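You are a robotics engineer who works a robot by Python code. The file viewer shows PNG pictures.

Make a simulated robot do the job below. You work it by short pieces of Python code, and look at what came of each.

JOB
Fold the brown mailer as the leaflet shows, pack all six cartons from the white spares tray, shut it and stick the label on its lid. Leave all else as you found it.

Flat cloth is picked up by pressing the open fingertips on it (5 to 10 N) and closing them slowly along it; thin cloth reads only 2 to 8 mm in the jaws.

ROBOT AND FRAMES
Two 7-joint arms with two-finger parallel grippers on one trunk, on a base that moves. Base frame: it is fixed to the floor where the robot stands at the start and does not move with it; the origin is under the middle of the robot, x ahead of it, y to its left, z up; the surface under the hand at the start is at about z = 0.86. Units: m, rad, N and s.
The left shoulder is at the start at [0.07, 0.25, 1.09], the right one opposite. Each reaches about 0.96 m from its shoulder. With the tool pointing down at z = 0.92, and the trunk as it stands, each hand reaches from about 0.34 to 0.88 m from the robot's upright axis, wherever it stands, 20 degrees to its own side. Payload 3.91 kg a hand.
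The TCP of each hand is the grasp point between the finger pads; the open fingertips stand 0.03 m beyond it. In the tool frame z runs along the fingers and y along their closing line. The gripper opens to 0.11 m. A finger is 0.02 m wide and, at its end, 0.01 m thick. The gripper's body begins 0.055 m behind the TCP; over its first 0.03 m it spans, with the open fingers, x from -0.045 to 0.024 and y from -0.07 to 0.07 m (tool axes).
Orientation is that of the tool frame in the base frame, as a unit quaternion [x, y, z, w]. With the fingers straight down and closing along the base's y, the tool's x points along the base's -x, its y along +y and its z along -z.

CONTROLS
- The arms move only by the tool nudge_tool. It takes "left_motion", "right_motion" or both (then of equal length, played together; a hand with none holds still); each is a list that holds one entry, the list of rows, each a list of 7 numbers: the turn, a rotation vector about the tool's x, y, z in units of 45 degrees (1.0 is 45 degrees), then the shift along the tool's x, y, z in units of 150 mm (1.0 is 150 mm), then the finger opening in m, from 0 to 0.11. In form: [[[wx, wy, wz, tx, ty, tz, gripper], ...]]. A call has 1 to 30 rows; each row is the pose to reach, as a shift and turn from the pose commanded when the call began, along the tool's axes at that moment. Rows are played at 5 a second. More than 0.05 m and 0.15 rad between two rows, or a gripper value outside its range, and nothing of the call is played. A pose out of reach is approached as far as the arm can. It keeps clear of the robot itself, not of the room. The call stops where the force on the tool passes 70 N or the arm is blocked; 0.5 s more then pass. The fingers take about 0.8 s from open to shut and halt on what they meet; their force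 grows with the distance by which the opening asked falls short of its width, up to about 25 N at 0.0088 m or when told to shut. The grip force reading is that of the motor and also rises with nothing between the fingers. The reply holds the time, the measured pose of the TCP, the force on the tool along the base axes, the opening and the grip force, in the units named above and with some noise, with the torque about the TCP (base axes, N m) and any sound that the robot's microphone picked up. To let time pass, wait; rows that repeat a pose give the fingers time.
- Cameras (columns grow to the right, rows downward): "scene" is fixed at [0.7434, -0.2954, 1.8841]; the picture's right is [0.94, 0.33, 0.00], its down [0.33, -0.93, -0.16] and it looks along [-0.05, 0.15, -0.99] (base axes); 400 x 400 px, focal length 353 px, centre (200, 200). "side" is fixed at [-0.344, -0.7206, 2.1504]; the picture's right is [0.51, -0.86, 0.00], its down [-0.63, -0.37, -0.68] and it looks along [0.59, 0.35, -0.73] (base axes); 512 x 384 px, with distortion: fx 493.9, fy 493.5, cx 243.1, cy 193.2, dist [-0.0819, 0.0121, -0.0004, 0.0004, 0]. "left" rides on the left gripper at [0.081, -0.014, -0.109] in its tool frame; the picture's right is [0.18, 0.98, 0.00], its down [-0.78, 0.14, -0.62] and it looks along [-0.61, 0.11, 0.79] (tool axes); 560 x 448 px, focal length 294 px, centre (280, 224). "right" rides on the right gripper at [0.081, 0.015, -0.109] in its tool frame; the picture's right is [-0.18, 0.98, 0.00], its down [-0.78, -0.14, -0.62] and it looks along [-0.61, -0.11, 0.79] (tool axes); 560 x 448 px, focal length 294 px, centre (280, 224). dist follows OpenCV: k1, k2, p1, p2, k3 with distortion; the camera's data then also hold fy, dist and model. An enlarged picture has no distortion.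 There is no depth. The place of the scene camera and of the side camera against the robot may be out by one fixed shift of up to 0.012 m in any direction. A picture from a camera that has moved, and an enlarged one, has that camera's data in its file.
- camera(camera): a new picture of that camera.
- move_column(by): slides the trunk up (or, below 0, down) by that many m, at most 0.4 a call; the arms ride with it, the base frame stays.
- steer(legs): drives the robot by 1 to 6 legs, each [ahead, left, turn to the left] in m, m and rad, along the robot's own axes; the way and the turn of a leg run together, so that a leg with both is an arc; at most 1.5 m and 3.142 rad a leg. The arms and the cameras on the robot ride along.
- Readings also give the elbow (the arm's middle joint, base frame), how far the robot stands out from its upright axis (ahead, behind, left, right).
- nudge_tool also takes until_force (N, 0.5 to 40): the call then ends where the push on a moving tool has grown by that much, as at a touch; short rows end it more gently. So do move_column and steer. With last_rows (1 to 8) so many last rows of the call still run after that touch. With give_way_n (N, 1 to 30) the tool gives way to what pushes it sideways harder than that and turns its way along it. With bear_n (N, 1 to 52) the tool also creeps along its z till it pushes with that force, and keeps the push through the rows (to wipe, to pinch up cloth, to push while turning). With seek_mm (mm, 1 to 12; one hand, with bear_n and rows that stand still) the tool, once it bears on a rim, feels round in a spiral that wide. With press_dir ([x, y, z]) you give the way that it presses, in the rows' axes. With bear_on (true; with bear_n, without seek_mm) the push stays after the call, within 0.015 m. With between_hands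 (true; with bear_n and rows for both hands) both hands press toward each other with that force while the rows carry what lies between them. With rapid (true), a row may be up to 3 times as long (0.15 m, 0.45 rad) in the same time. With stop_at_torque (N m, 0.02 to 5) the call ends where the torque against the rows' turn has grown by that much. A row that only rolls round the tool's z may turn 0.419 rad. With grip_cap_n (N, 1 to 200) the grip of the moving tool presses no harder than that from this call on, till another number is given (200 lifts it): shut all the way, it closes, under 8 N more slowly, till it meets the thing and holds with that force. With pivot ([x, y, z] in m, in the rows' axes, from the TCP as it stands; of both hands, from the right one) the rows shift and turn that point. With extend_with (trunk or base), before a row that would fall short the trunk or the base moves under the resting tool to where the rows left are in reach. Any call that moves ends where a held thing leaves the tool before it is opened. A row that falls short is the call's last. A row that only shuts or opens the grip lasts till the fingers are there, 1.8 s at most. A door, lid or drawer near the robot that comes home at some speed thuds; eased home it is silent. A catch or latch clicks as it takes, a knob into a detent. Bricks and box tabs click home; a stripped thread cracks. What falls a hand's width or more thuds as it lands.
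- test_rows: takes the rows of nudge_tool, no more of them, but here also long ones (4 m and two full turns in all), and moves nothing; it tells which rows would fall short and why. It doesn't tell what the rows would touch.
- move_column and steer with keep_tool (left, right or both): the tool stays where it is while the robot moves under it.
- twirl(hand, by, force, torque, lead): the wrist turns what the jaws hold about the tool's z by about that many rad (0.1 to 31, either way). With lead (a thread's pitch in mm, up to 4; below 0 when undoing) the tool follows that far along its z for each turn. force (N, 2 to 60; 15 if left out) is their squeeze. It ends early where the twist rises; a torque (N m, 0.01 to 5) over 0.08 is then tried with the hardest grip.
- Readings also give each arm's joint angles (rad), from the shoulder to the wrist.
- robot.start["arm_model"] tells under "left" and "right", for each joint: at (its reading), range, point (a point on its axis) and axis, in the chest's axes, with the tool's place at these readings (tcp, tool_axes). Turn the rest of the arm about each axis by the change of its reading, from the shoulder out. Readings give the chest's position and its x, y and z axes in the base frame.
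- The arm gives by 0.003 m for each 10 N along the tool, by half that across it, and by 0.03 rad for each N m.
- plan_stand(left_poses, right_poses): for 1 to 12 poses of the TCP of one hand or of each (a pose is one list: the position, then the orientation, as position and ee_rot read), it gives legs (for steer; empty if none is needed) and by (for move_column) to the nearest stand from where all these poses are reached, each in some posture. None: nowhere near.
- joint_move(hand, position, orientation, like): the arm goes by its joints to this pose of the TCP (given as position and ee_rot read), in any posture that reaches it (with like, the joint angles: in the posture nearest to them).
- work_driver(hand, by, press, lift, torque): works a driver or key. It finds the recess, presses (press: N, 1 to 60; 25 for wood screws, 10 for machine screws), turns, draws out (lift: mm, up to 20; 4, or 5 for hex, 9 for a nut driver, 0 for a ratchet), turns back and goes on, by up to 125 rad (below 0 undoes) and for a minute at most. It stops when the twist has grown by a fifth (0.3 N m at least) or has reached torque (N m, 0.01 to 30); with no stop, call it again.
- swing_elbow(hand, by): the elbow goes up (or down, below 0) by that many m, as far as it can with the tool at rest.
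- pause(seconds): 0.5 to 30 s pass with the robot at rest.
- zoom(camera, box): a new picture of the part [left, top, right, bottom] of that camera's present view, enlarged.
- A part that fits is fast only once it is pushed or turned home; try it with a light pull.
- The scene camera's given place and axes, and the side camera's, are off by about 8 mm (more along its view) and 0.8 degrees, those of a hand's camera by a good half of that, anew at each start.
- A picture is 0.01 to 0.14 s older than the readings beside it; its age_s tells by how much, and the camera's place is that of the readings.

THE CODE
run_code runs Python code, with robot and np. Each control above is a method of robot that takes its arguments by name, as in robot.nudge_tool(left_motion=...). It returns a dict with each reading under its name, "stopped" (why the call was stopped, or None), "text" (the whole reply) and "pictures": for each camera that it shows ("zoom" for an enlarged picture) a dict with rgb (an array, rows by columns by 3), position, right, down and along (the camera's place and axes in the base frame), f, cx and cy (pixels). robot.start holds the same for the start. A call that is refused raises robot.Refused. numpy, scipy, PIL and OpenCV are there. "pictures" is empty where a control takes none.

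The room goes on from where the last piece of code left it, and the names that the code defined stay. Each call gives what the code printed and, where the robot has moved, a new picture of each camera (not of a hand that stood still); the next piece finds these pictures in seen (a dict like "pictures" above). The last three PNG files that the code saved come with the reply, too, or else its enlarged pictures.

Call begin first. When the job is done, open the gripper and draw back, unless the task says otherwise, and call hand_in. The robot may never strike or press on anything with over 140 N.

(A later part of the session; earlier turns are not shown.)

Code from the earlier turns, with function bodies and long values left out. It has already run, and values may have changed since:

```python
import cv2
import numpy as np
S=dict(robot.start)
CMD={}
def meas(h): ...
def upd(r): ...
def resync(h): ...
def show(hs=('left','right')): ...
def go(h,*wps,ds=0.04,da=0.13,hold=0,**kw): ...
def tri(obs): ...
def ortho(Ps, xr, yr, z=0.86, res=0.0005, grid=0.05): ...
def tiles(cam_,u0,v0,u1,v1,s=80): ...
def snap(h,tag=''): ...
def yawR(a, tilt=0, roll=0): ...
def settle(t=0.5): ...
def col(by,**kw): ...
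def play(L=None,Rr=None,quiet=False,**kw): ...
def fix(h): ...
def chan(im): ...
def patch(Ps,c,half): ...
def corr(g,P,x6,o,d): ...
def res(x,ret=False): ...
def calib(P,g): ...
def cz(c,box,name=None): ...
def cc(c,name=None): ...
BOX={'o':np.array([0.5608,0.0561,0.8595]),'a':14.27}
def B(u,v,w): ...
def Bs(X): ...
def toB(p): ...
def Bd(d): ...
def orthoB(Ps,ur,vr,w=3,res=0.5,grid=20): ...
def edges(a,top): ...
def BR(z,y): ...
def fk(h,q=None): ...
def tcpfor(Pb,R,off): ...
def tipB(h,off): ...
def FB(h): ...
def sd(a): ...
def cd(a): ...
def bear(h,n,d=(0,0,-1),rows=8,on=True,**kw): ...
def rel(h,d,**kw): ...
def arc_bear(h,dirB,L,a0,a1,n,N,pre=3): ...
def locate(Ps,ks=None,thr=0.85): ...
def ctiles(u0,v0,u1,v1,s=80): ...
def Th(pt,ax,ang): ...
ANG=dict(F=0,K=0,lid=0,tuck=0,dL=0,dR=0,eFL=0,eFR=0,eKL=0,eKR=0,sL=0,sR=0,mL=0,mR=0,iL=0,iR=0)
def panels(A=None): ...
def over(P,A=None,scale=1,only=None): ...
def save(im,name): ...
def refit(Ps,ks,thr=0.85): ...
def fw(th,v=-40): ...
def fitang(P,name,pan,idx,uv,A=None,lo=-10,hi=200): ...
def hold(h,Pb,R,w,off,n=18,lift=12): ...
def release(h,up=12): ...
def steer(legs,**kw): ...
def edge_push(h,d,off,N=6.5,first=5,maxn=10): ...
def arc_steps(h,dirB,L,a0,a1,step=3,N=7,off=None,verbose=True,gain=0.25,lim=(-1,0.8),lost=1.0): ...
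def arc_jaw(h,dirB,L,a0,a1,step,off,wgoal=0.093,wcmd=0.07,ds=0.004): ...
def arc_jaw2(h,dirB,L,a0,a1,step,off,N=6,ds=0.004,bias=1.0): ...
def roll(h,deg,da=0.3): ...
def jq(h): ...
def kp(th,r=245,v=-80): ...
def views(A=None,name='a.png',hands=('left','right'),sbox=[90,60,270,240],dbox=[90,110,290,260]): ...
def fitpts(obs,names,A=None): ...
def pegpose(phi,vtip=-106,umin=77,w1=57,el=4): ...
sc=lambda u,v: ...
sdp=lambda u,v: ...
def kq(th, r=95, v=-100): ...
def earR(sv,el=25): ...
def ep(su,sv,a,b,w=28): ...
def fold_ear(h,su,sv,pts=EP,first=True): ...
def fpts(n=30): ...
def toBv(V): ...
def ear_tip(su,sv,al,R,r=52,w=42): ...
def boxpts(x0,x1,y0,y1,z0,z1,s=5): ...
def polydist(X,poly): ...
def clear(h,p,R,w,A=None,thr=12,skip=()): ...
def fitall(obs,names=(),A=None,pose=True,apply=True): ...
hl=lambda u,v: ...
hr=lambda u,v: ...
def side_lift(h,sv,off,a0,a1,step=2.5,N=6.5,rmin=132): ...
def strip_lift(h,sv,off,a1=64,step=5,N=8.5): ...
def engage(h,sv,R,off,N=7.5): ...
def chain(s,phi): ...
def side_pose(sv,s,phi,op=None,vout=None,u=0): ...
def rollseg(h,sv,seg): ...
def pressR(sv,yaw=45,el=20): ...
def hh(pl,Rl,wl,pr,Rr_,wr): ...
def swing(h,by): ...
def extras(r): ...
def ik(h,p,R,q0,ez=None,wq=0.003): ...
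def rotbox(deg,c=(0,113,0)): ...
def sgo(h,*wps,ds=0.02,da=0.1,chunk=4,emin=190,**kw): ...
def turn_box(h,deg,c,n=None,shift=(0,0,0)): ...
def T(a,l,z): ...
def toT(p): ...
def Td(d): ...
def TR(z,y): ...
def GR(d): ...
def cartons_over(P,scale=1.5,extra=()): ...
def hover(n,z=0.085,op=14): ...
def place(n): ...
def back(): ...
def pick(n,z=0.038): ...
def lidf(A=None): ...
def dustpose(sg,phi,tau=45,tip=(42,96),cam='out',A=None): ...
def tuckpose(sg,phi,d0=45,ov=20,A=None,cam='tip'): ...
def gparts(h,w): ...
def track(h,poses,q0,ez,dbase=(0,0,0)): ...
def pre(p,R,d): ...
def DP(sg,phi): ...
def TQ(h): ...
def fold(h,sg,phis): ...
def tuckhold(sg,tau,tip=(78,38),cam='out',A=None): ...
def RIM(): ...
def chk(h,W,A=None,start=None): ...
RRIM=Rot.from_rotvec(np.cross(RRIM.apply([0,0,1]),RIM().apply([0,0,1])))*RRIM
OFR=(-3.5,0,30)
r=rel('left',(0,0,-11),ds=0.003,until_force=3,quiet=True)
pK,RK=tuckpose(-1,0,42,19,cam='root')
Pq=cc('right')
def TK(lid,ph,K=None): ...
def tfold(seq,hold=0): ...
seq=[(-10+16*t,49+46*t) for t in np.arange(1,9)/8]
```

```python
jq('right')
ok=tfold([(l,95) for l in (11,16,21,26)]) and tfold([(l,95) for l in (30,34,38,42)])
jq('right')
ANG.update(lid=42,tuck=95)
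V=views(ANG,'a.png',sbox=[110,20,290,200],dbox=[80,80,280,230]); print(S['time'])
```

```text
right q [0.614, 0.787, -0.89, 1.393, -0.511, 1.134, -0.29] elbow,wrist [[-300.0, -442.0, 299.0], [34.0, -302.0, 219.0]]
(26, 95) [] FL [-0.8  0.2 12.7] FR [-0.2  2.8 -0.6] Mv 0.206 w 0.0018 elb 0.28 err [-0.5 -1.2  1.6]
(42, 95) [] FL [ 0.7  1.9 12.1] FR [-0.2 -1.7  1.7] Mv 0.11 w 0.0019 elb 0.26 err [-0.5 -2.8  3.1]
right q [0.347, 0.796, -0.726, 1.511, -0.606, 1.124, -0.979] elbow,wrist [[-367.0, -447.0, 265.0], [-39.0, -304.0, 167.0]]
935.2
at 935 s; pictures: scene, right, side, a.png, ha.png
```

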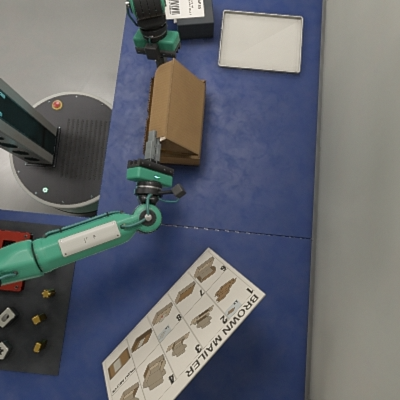

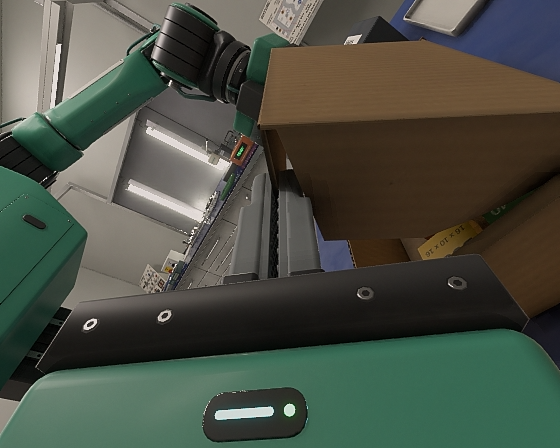

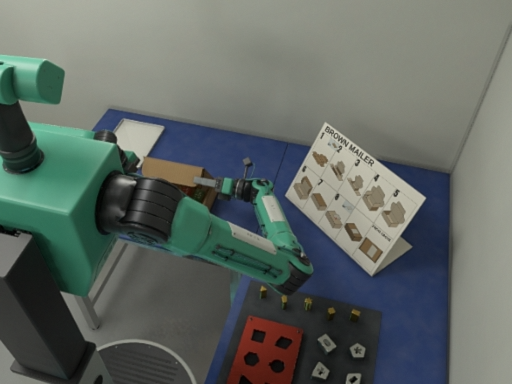

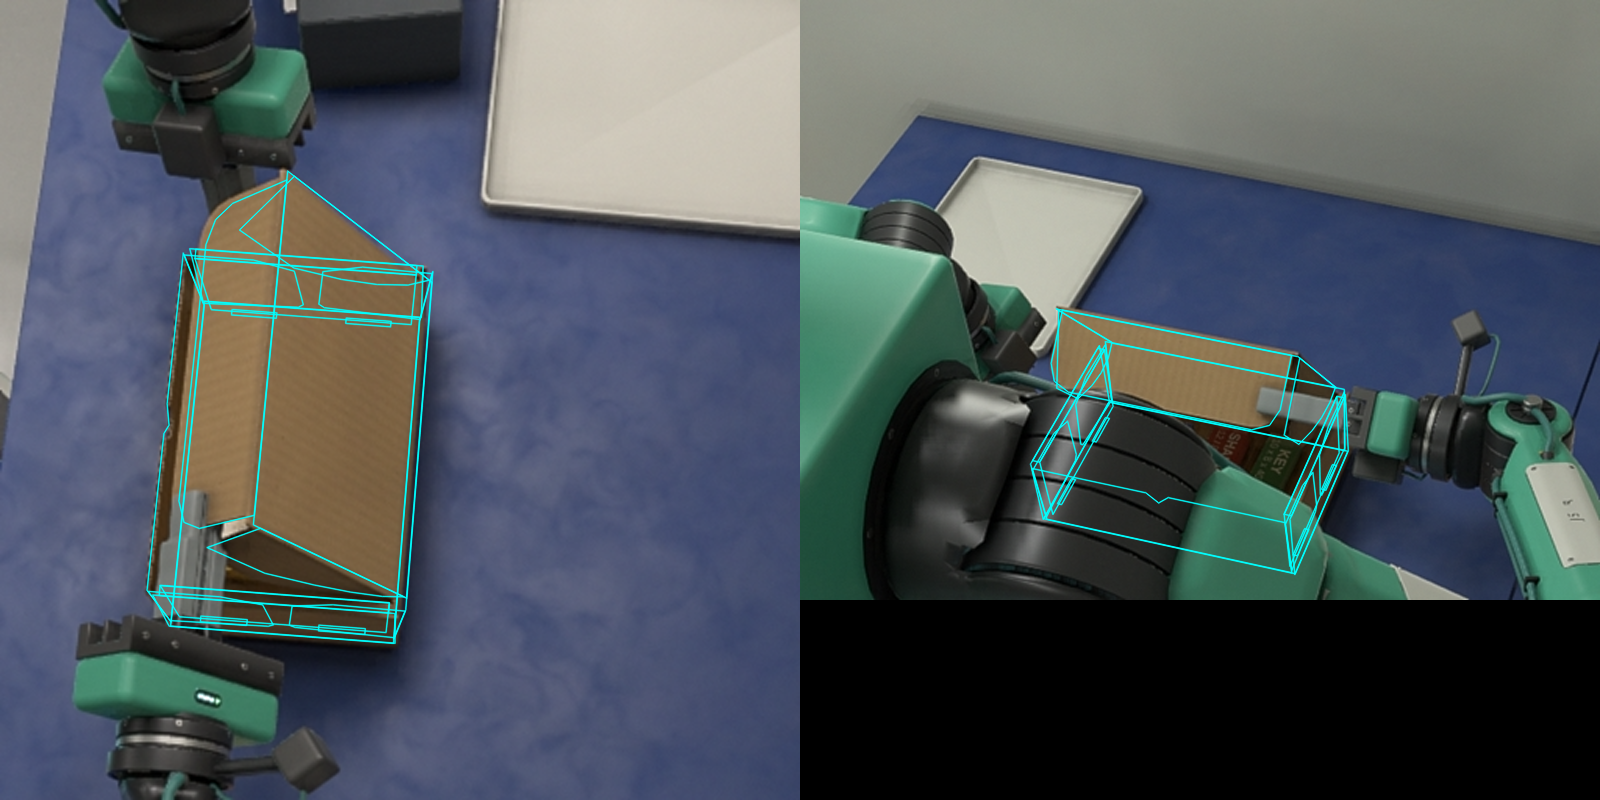

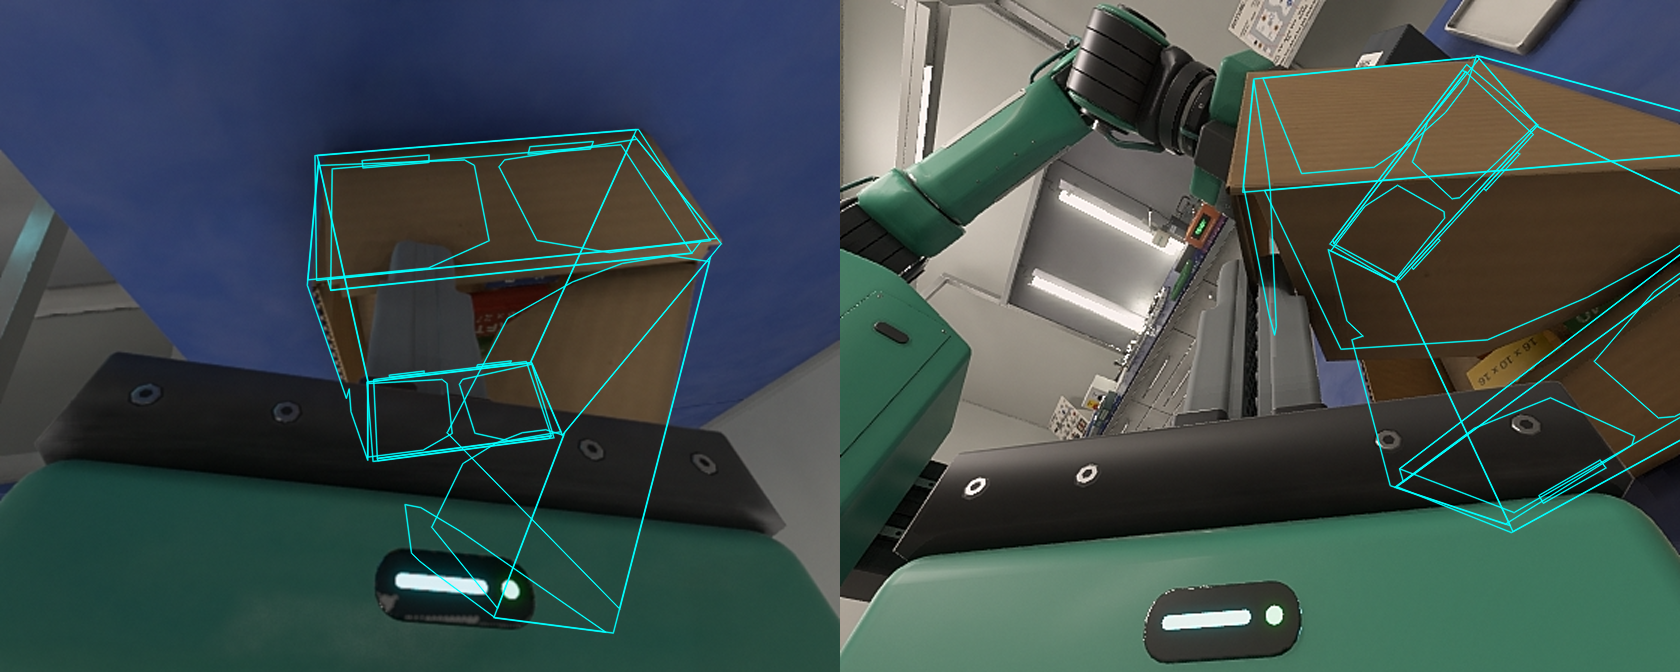

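```python
sv=list(CMD['right'])
r=robot.swing_elbow(hand='right',by=0.10); upd(r); print(extras(r)); resync('right'); CMD['right'][2]=0.0; jq('right')
print('moved',((CMD['right'][0]-sv[0])*1000).round(1),np.degrees((CMD['right'][1]*sv[1].inv()).magnitude()).round(1))
ok=tfold([(46,95),(50,96),(54,97)]) and tfold([(57,98),(60,99),(63,100)])
jq('right')
ANG.update(lid=63,tuck=100)
V=views(ANG,'a.png',sbox=[130,60,240,170],dbox=[120,130,260,235]); print(S['time'])
```

```text
['stops so far: 1']
right q [0.831, 0.951, -1.501, 1.51, -0.03, 1.005, -1.382] elbow,wrist [[-294.0, -484.0, 365.0], [-39.0, -303.0, 166.0]]
moved [ 0.8 -0.7  2.2] 0.7
(54, 97) [] FL [-0.   2.7 11.5] FR [-0.8 -3.8  2.1] Mv 0.17 w 0.0021 elb 0.34 err [-1.7 -0.4  0.1]
(63, 100) [] FL [-0.2  1.6 12.2] FR [-1.4 -3.2  0.8] Mv 0.144 w 0.0021 elb 0.33 err [-0.8  0.2  1.9]
right q [0.693, 0.906, -1.419, 1.44, -0.106, 1.042, -1.873] elbow,wrist [[-309.0, -473.0, 331.0], [-60.0, -302.0, 117.0]]
938.7
at 939 s; pictures: scene, right, side, a.png, ha.png
```

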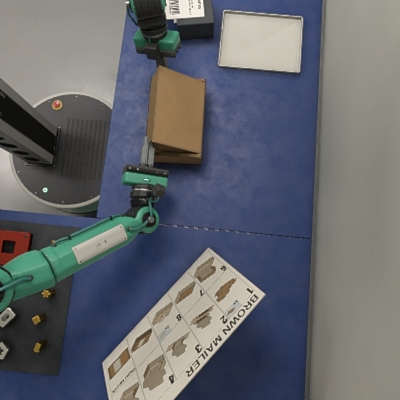

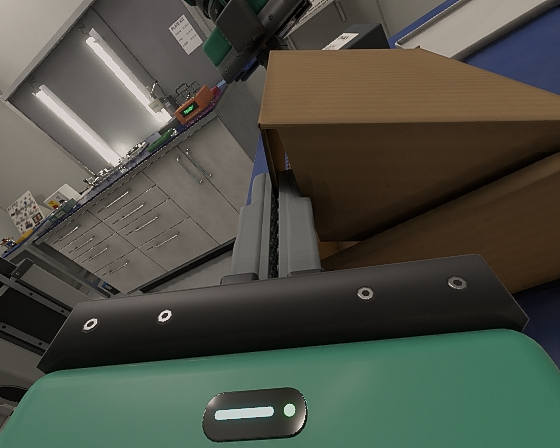

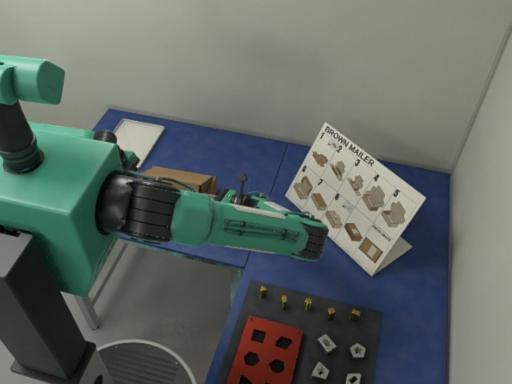

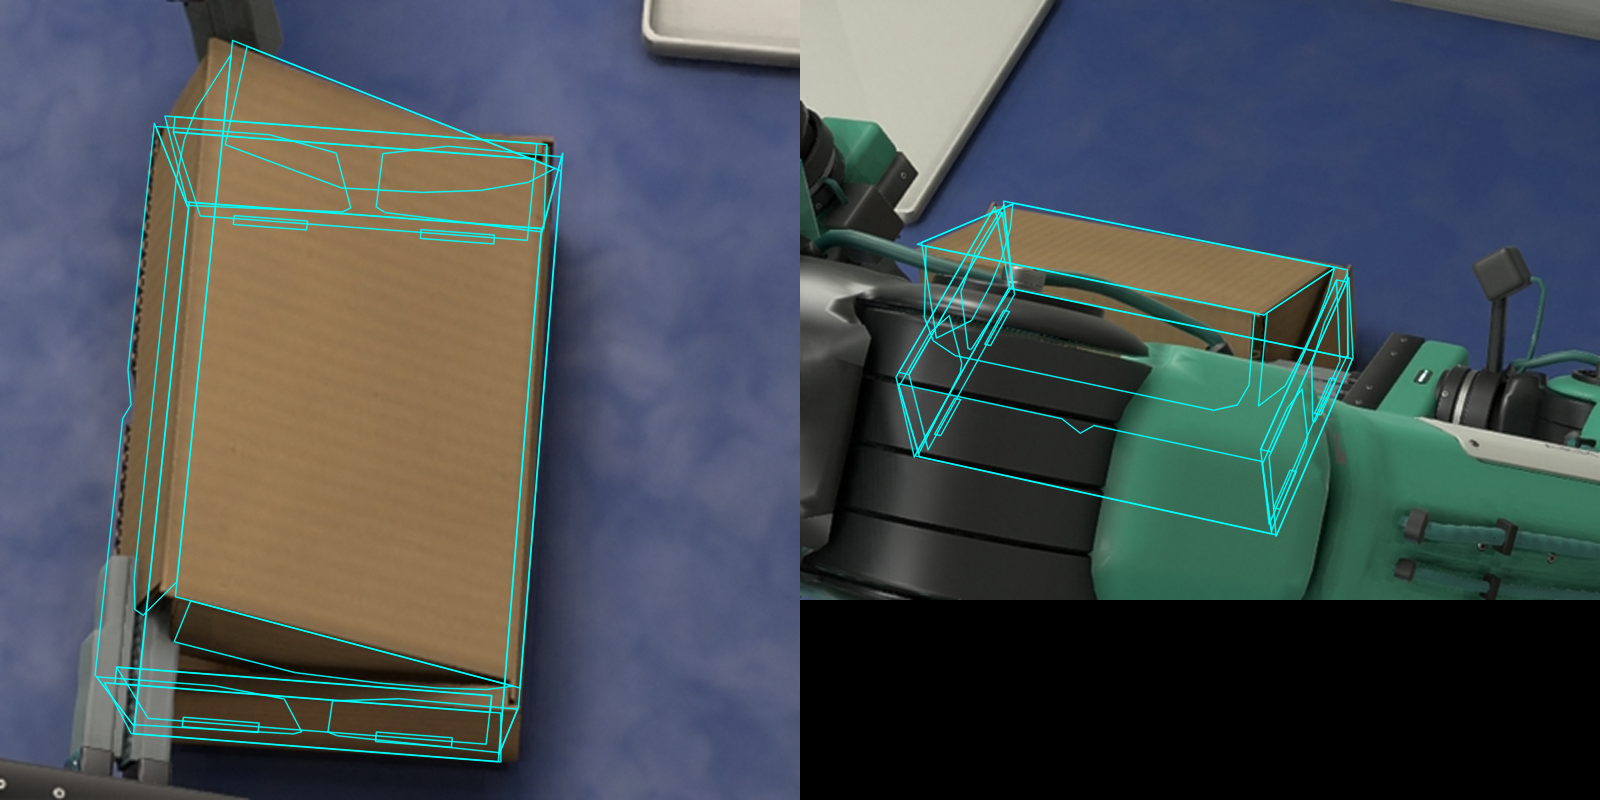

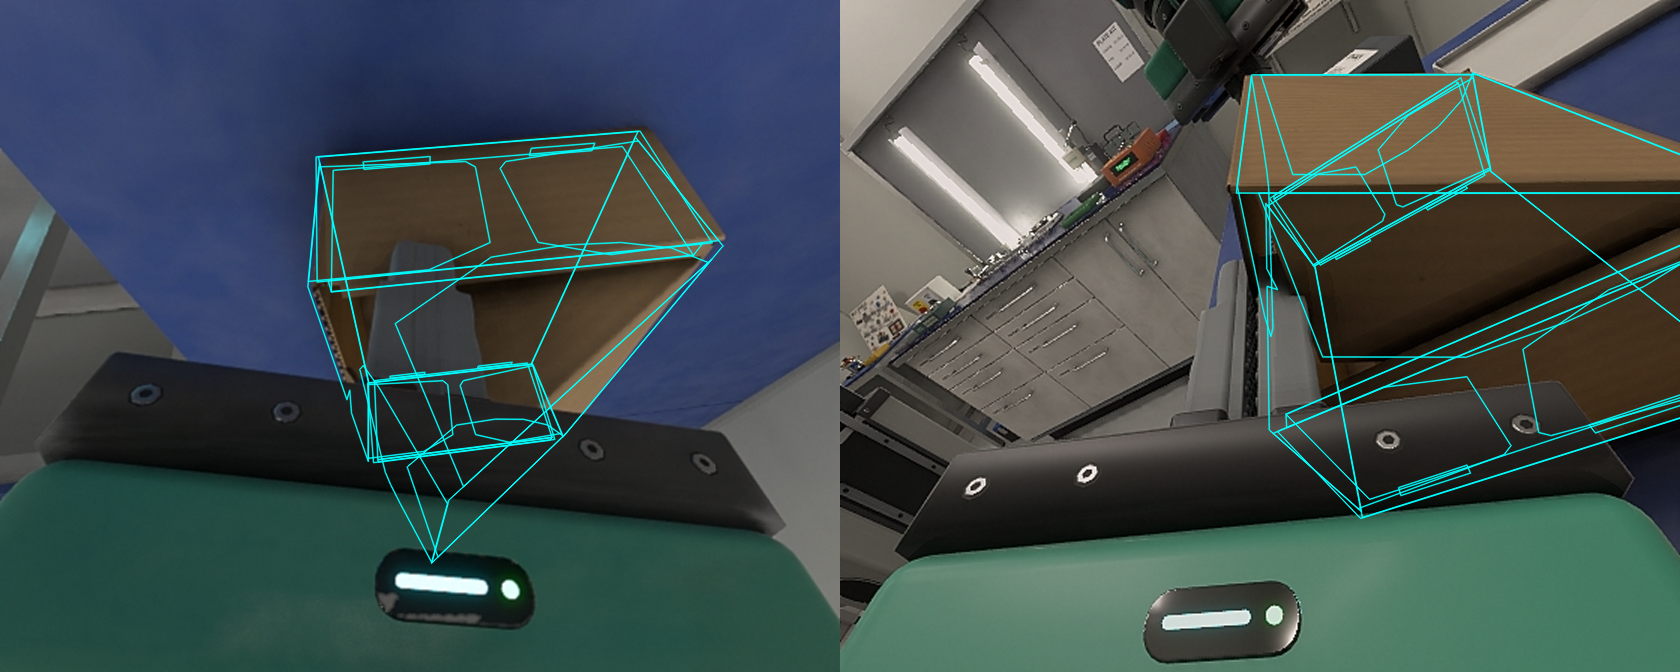

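```python
Z1=cz('scene',[130,60,200,130]); Z2=cz('scene',[130,105,200,175]); Z3=cz('left',[180,140,340,268])
a=np.hstack([cv2.resize(Z1['rgb'],None,fx=2,fy=2,interpolation=cv2.INTER_CUBIC),cv2.resize(Z2['rgb'],None,fx=2,fy=2,interpolation=cv2.INTER_CUBIC)])
save(a,'z.png'); save(cv2.resize(np.clip(Z3['rgb']*1.8,0,255).astype(np.uint8),None,fx=1.5,fy=1.5),'z3.png')
pn=panels(ANG); print(pn['tuck'].round(1)); print(pn['F'].round(1))
```

```text
[[ -39.6 -100.   152.1]
 [ -57.2 -100.   110.7]
 [ -62.7  -94.    97.8]
 [ -65.2  -80.    91.8]
 [ -65.2   80.    91.8]
 [ -62.7   94.    97.8]
 [ -57.2  100.   110.7]
 [ -39.6  100.   152.1]]
[[ -74.5 -113.     2. ]
 [ -79.5 -113.    72.8]
 [ -79.5  -10.    72.8]
 [ -78.7    0.    62.4]
 [ -79.5   10.    72.8]
 [ -79.5  113.    72.8]
 [ -74.5  113.     2. ]]
at 939 s; pictures: z.png, z3.png
```

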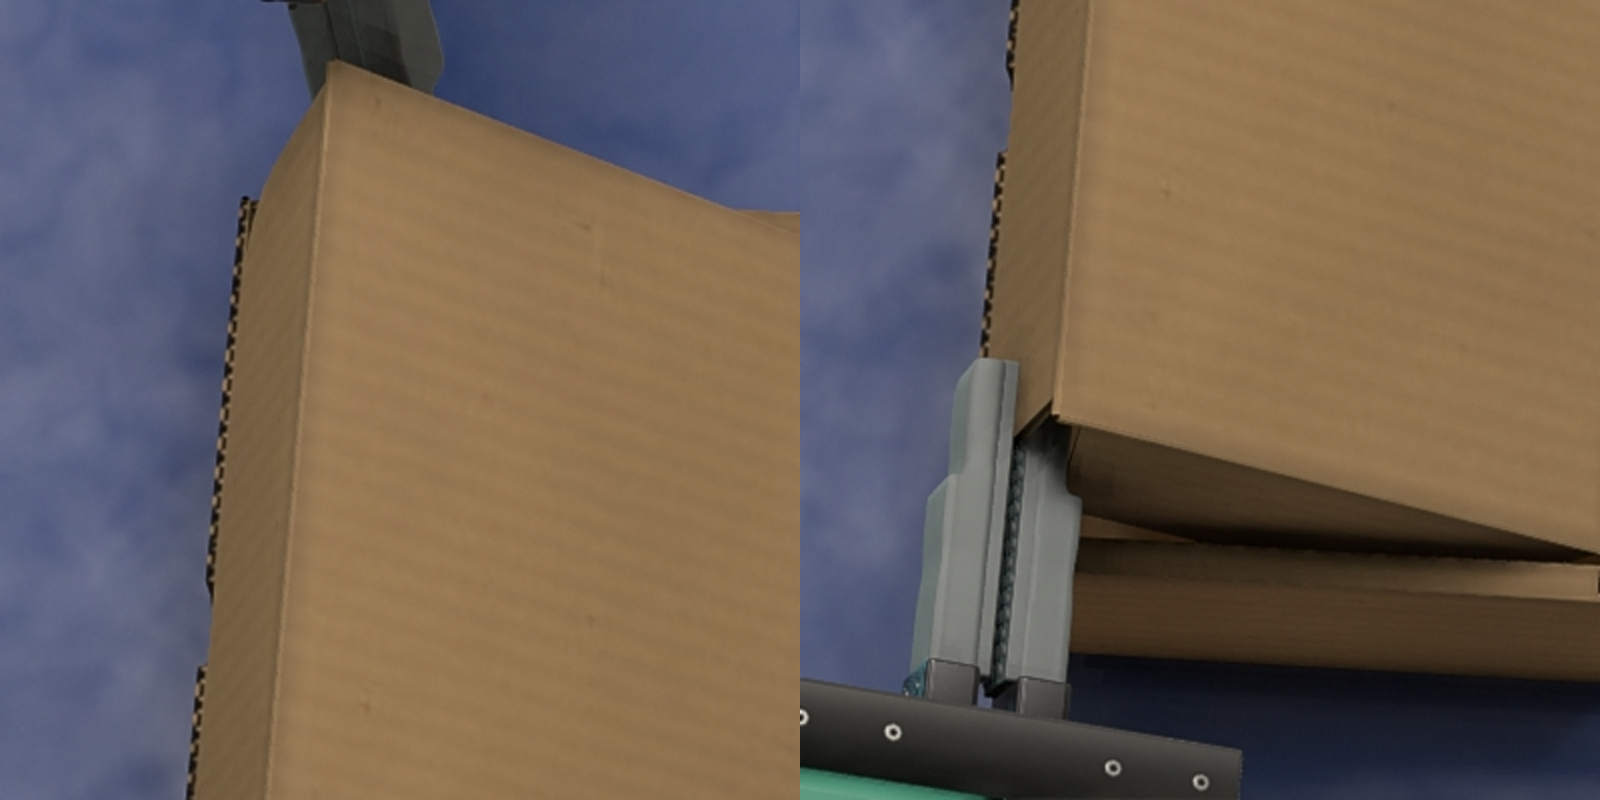

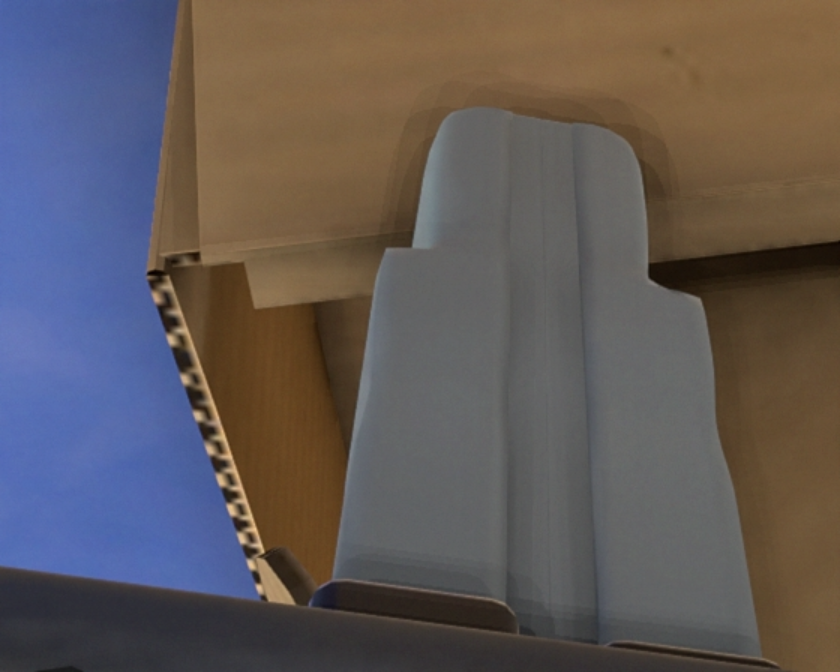

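```python
def tf2(seq,du=0,hold=1):
    P=[]
    for x in seq:
        p,R=TK(*x); P.append((p+Bd((du,0,0))/1000,R,0.0))
    P+=[P[-1]]*hold
    r=play(Rr=P,quiet=True); ex=[l for l in extras(r) if not l.startswith('stops so far')]
    print(seq[-1],ex,'FL',FB('left').round(1),'FR',FB('right').round(1),'tcp',toB(meas('right')[0]).round(1),'elb',round(S['right_elbow'][2]-0.86,2))
    return not ex and np.linalg.norm(FB('right'))<10
ok=tf2([(65,100),(67,100.5),(69,101)],du=1.5) and tf2([(70.5,101),(72,101)],du=1.5)
Z1=cz('scene',[130,60,200,130]); Z2=cz('scene',[130,105,200,175]); Z3=cz('left',[180,140,340,268])
a=np.hstack([cv2.resize(Z1['rgb'],None,fx=2,fy=2,interpolation=cv2.INTER_CUBIC),cv2.resize(Z2['rgb'],None,fx=2,fy=2,interpolation=cv2.INTER_CUBIC)])
save(a,'z.png'); save(cv2.resize(np.clip(Z3['rgb']*1.8,0,255).astype(np.uint8),None,fx=1.5,fy=1.5),'z3.png')
```

```text
(69, 101) [] FL [ 0.1  0.1 13.2] FR [-0.8 -3.   1.3] tcp [ -59.7 -111.9   98.9] elb 0.32
(72, 101) [] FL [-0.3  1.7 11.5] FR [-1.1 -3.6  1.1] tcp [ -60.3 -111.4   90.3] elb 0.31
at 940 s; pictures: scene, right, side, z.png, z3.png
```

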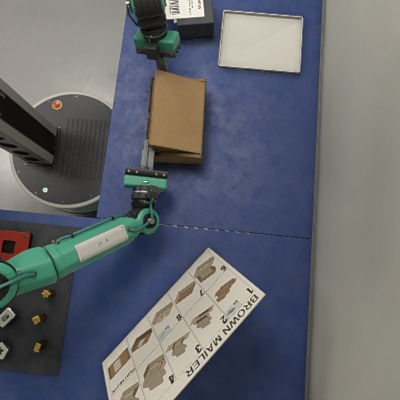

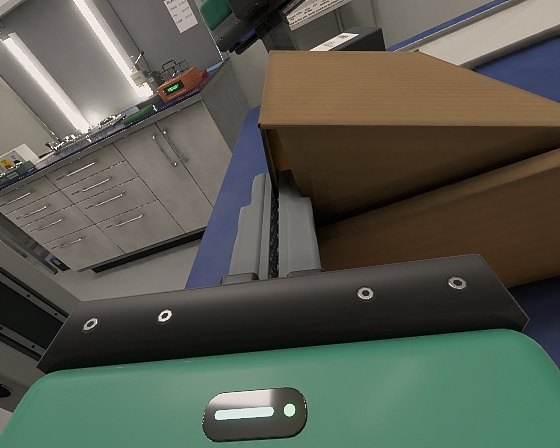

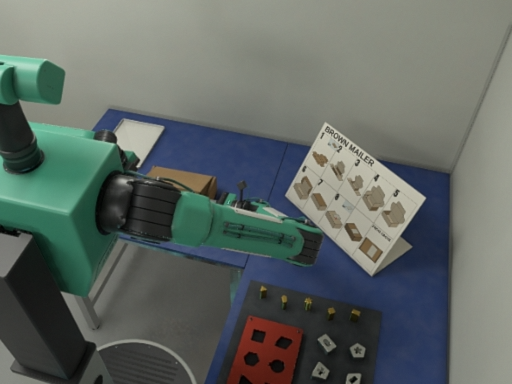

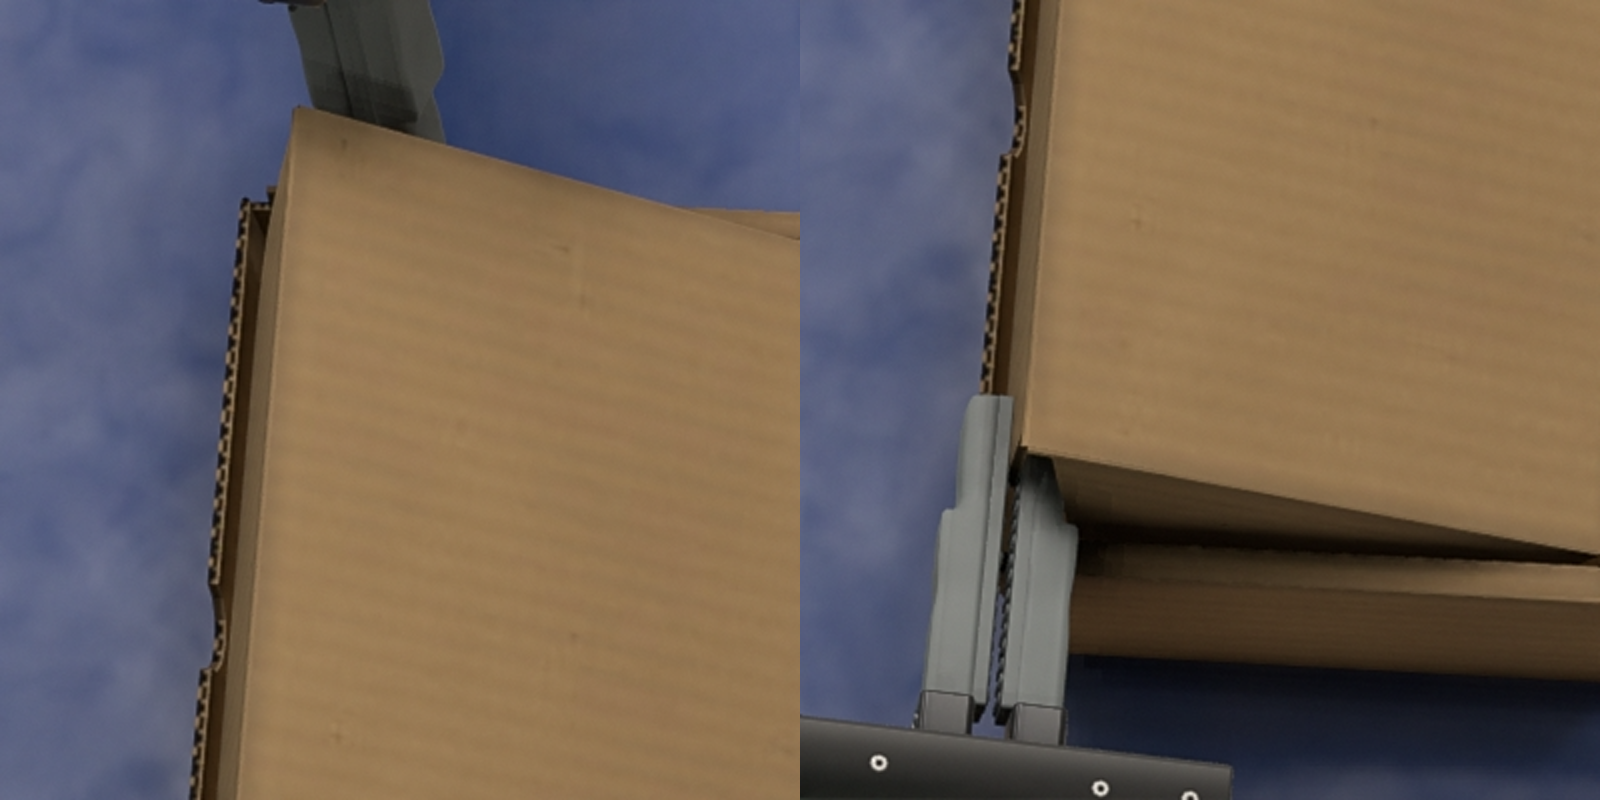

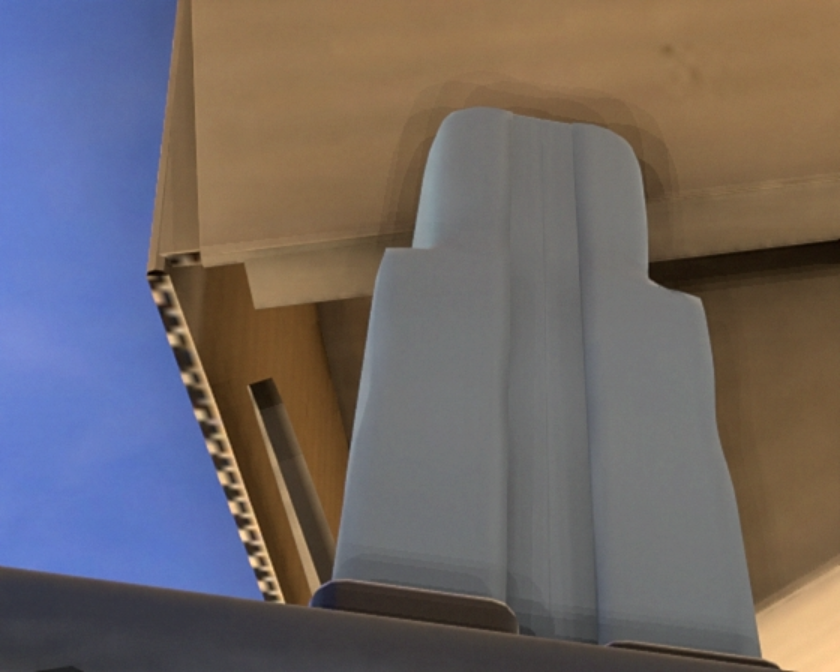

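```python
p,R=TK(74.5,96.5); p=p+Bd((1.5,0,0))/1000
r=go('right',(p,R,0.0),ds=0.0015,da=0.03,until_force=3,quiet=True)
print(bool(r['stopped']),FB('right').round(1),toB(meas('right')[0]).round(1))
CMD['right'][2]=0.0
resync('left'); CMD['left'][2]=0.0
OFL=(10,0,30)
go('left',(CMD['left'][0]+Bd((0,4,8))/1000,),ds=0.005,quiet=True)
go('left',(CMD['left'][0]+Bd((0,10,62))/1000,),(tcpfor((-35,35,143),RRIM,OFL),),ds=0.03,hold=1,quiet=True)
print(FB('right').round(1),tipB('left',OFL).round(1))
ANG.update(K=89,lid=68,tuck=95)
V=views(ANG,'a.png',sbox=[130,60,240,170],dbox=[120,130,260,235]); print(S['time'])
```

```text
True [-0.9 -3.4  1.4] [ -60.3 -111.7   89.8]
[ 0.7 -0.1  0.6] [-35.3  35.  139.4]
944.2
at 944 s; pictures: scene, left, side, a.png, ha.png
```

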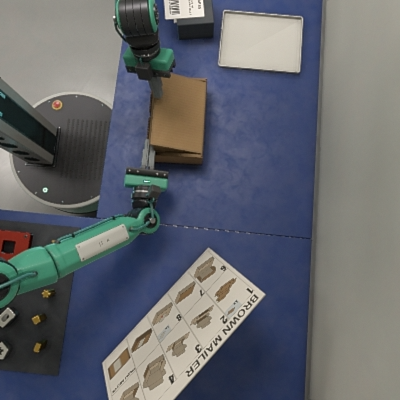

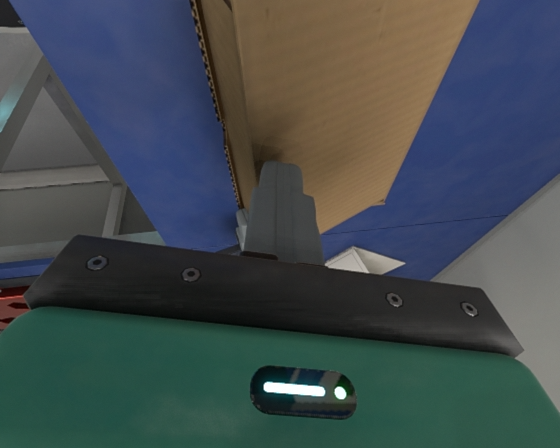

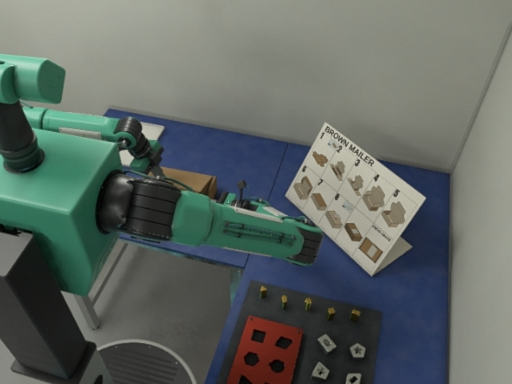

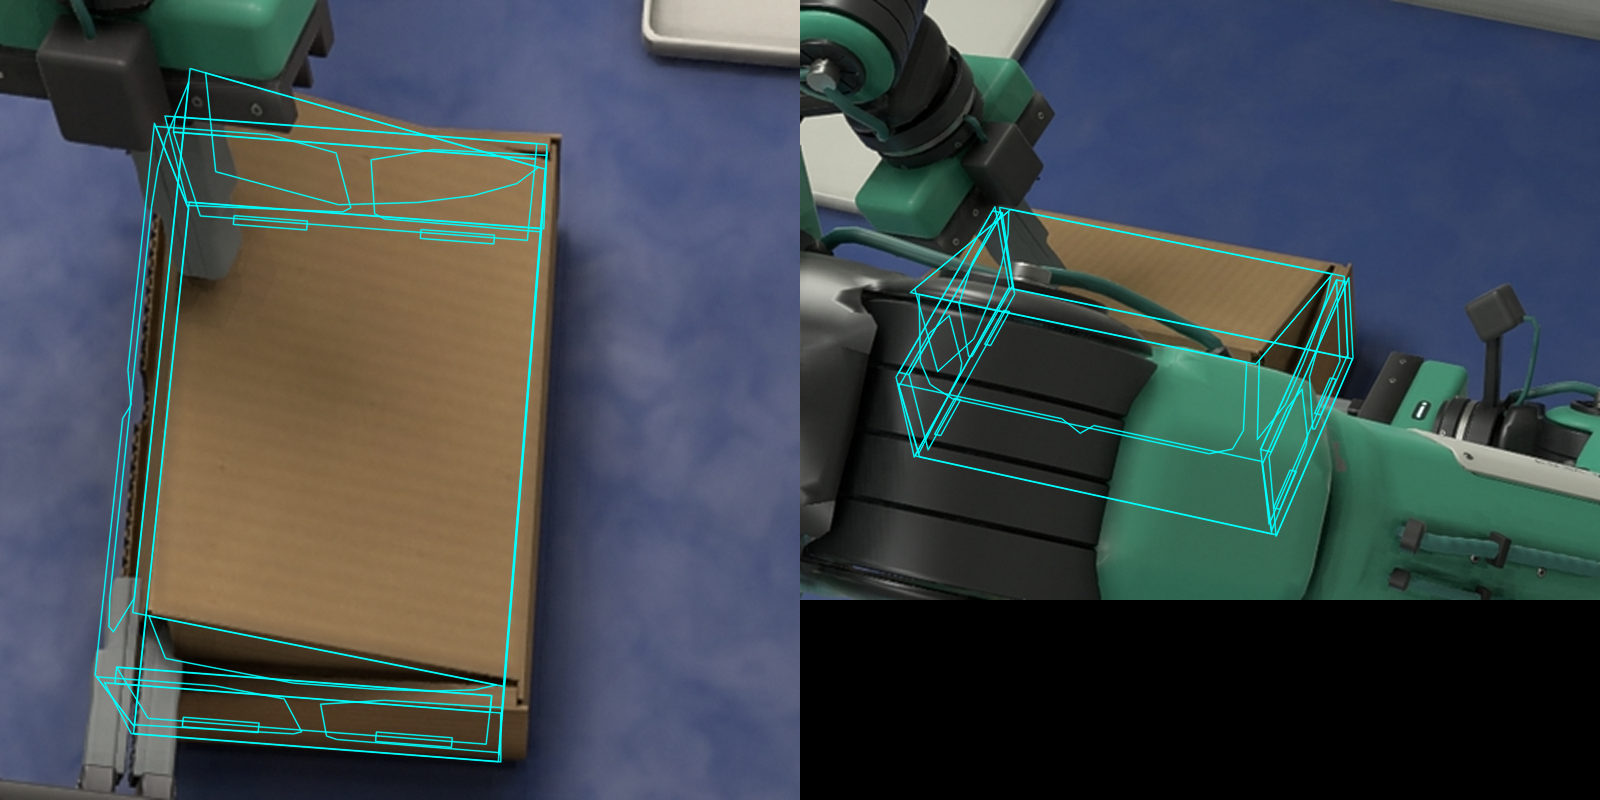

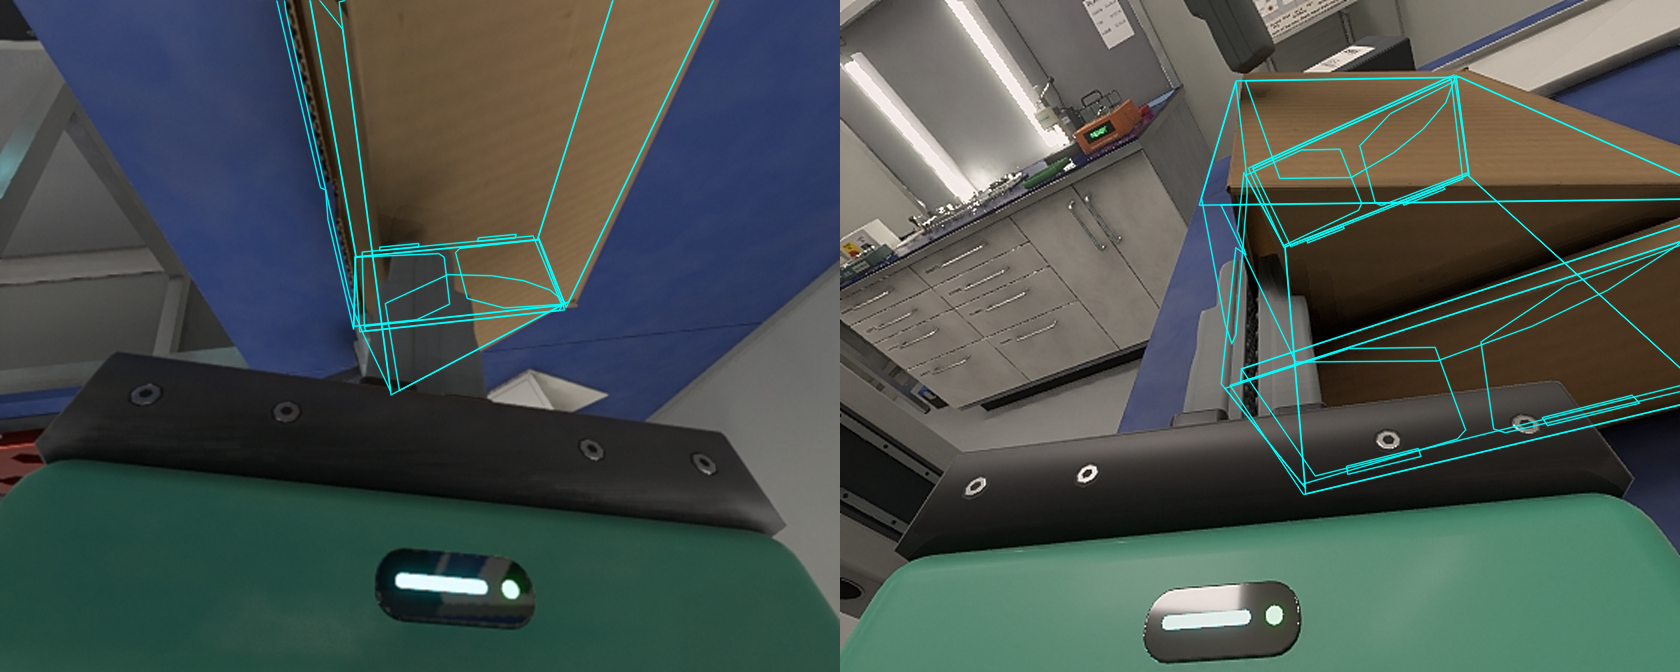

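```python
BOX['o']=B(6,0,0)
go('left',(tcpfor((-25,25,138),RRIM,OFL),),hold=1,quiet=True)
r=rel('left',(0,0,-28),ds=0.002,until_force=2.5,quiet=True)
print(bool(r['stopped']),tipB('left',OFL).round(1),FB('left').round(1),FB('right').round(1))
r=rel('left',(0,0,-2),hold=2,quiet=True)
print(tipB('left',OFL).round(1),FB('left').round(1),FB('right').round(1))
Pq=cc('left'); Pr=cc('right'); save(np.hstack([over(Pq,ANG,1.5),over(Pr,ANG,1.5)]),'q.png')
```

```text
True [-23.8  23.6 123.6] [0.2 0.5 0.9] [ 0.1 -0.5  0.8]
[-23.9  23.7 123.3] [0.3 0.4 2.5] [0.1 0.6 0. ]
at 947 s; pictures: scene, left, side, q.png
```

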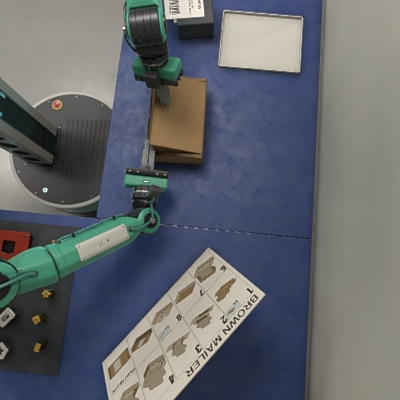

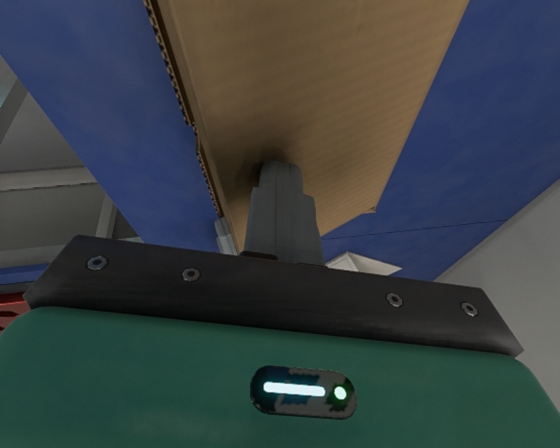

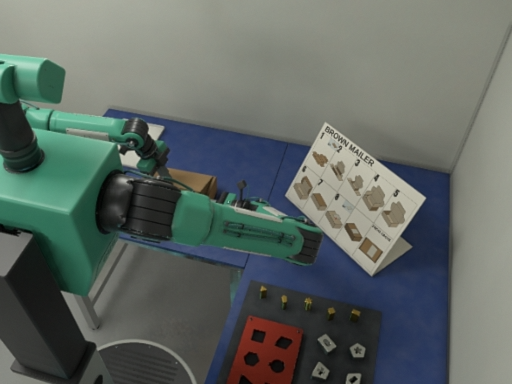

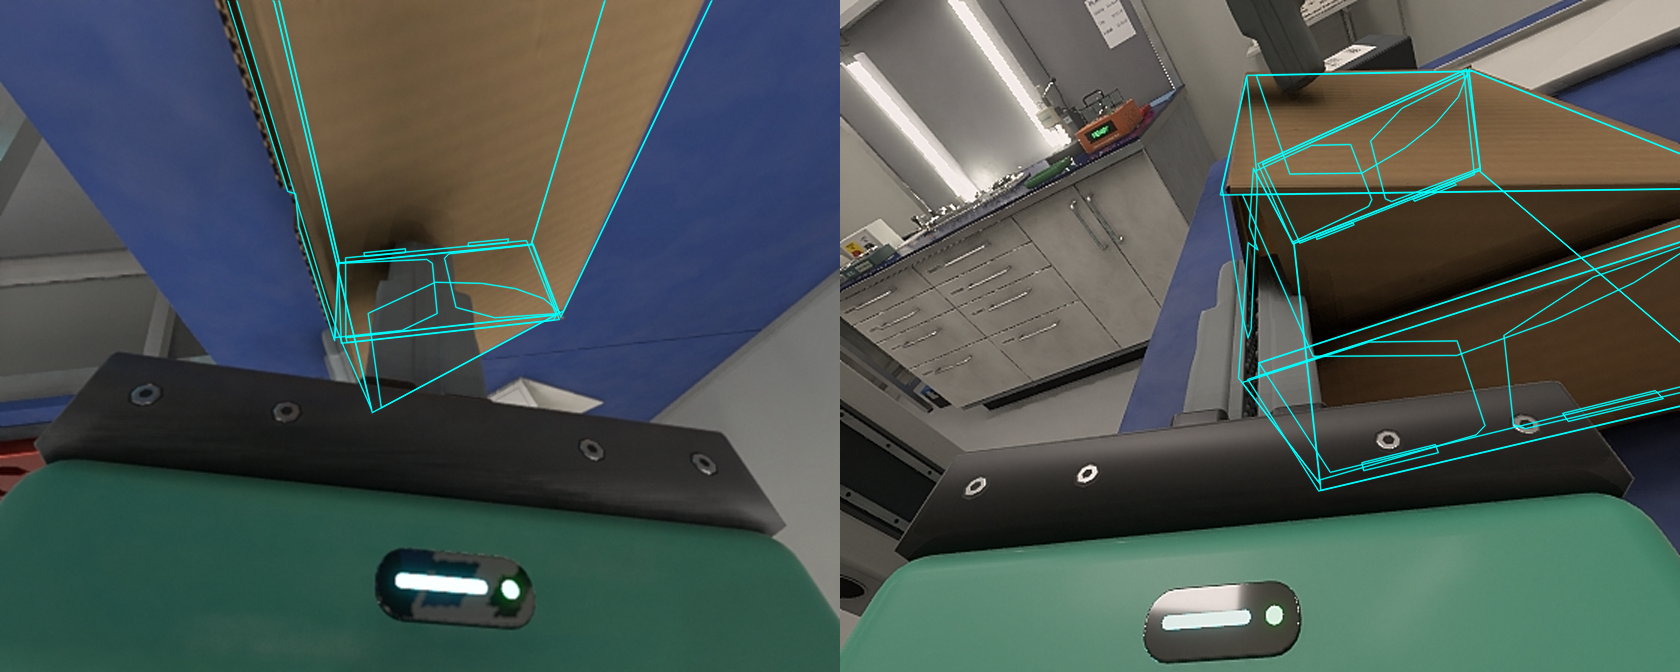

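```python
rel('left',(0,0,-1.5),quiet=True)
go('right',(CMD['right'][0]+Bd((-3.5,0,0))/1000,None,0.011),hold=2,quiet=True)
print(FB('left').round(1),FB('right').round(1),S['right_width'])
rel('left',(-2,0,-5),ds=0.003,hold=1,quiet=True)
print(tipB('left',OFL).round(1),FB('left').round(1),FB('right').round(1))
r=rel('right',(0,-36,1),ds=0.006,hold=1,quiet=True)
print(tipB('left',OFL).round(1),FB('left').round(1),FB('right').round(1))
rel('right',(-10,-25,25),ds=0.02,quiet=True)
ANG.update(lid=70,tuck=97)
V=views(ANG,'a.png',sbox=[130,60,240,170],dbox=[120,130,260,235]); print(S['time'])
```

```text
[-0.9 -1.8  3.1] [2.3 0.7 2.8] 0.0112
[-24.9  25.5 119.2] [2.5 0.1 6.6] [3.  0.7 2.5]
[-26.   24.7 115.5] [-0.1 -1.3  1.7] [-0.6  0.9  0.4]
952.6
at 953 s; pictures: scene, right, left, side, a.png, ha.png
```

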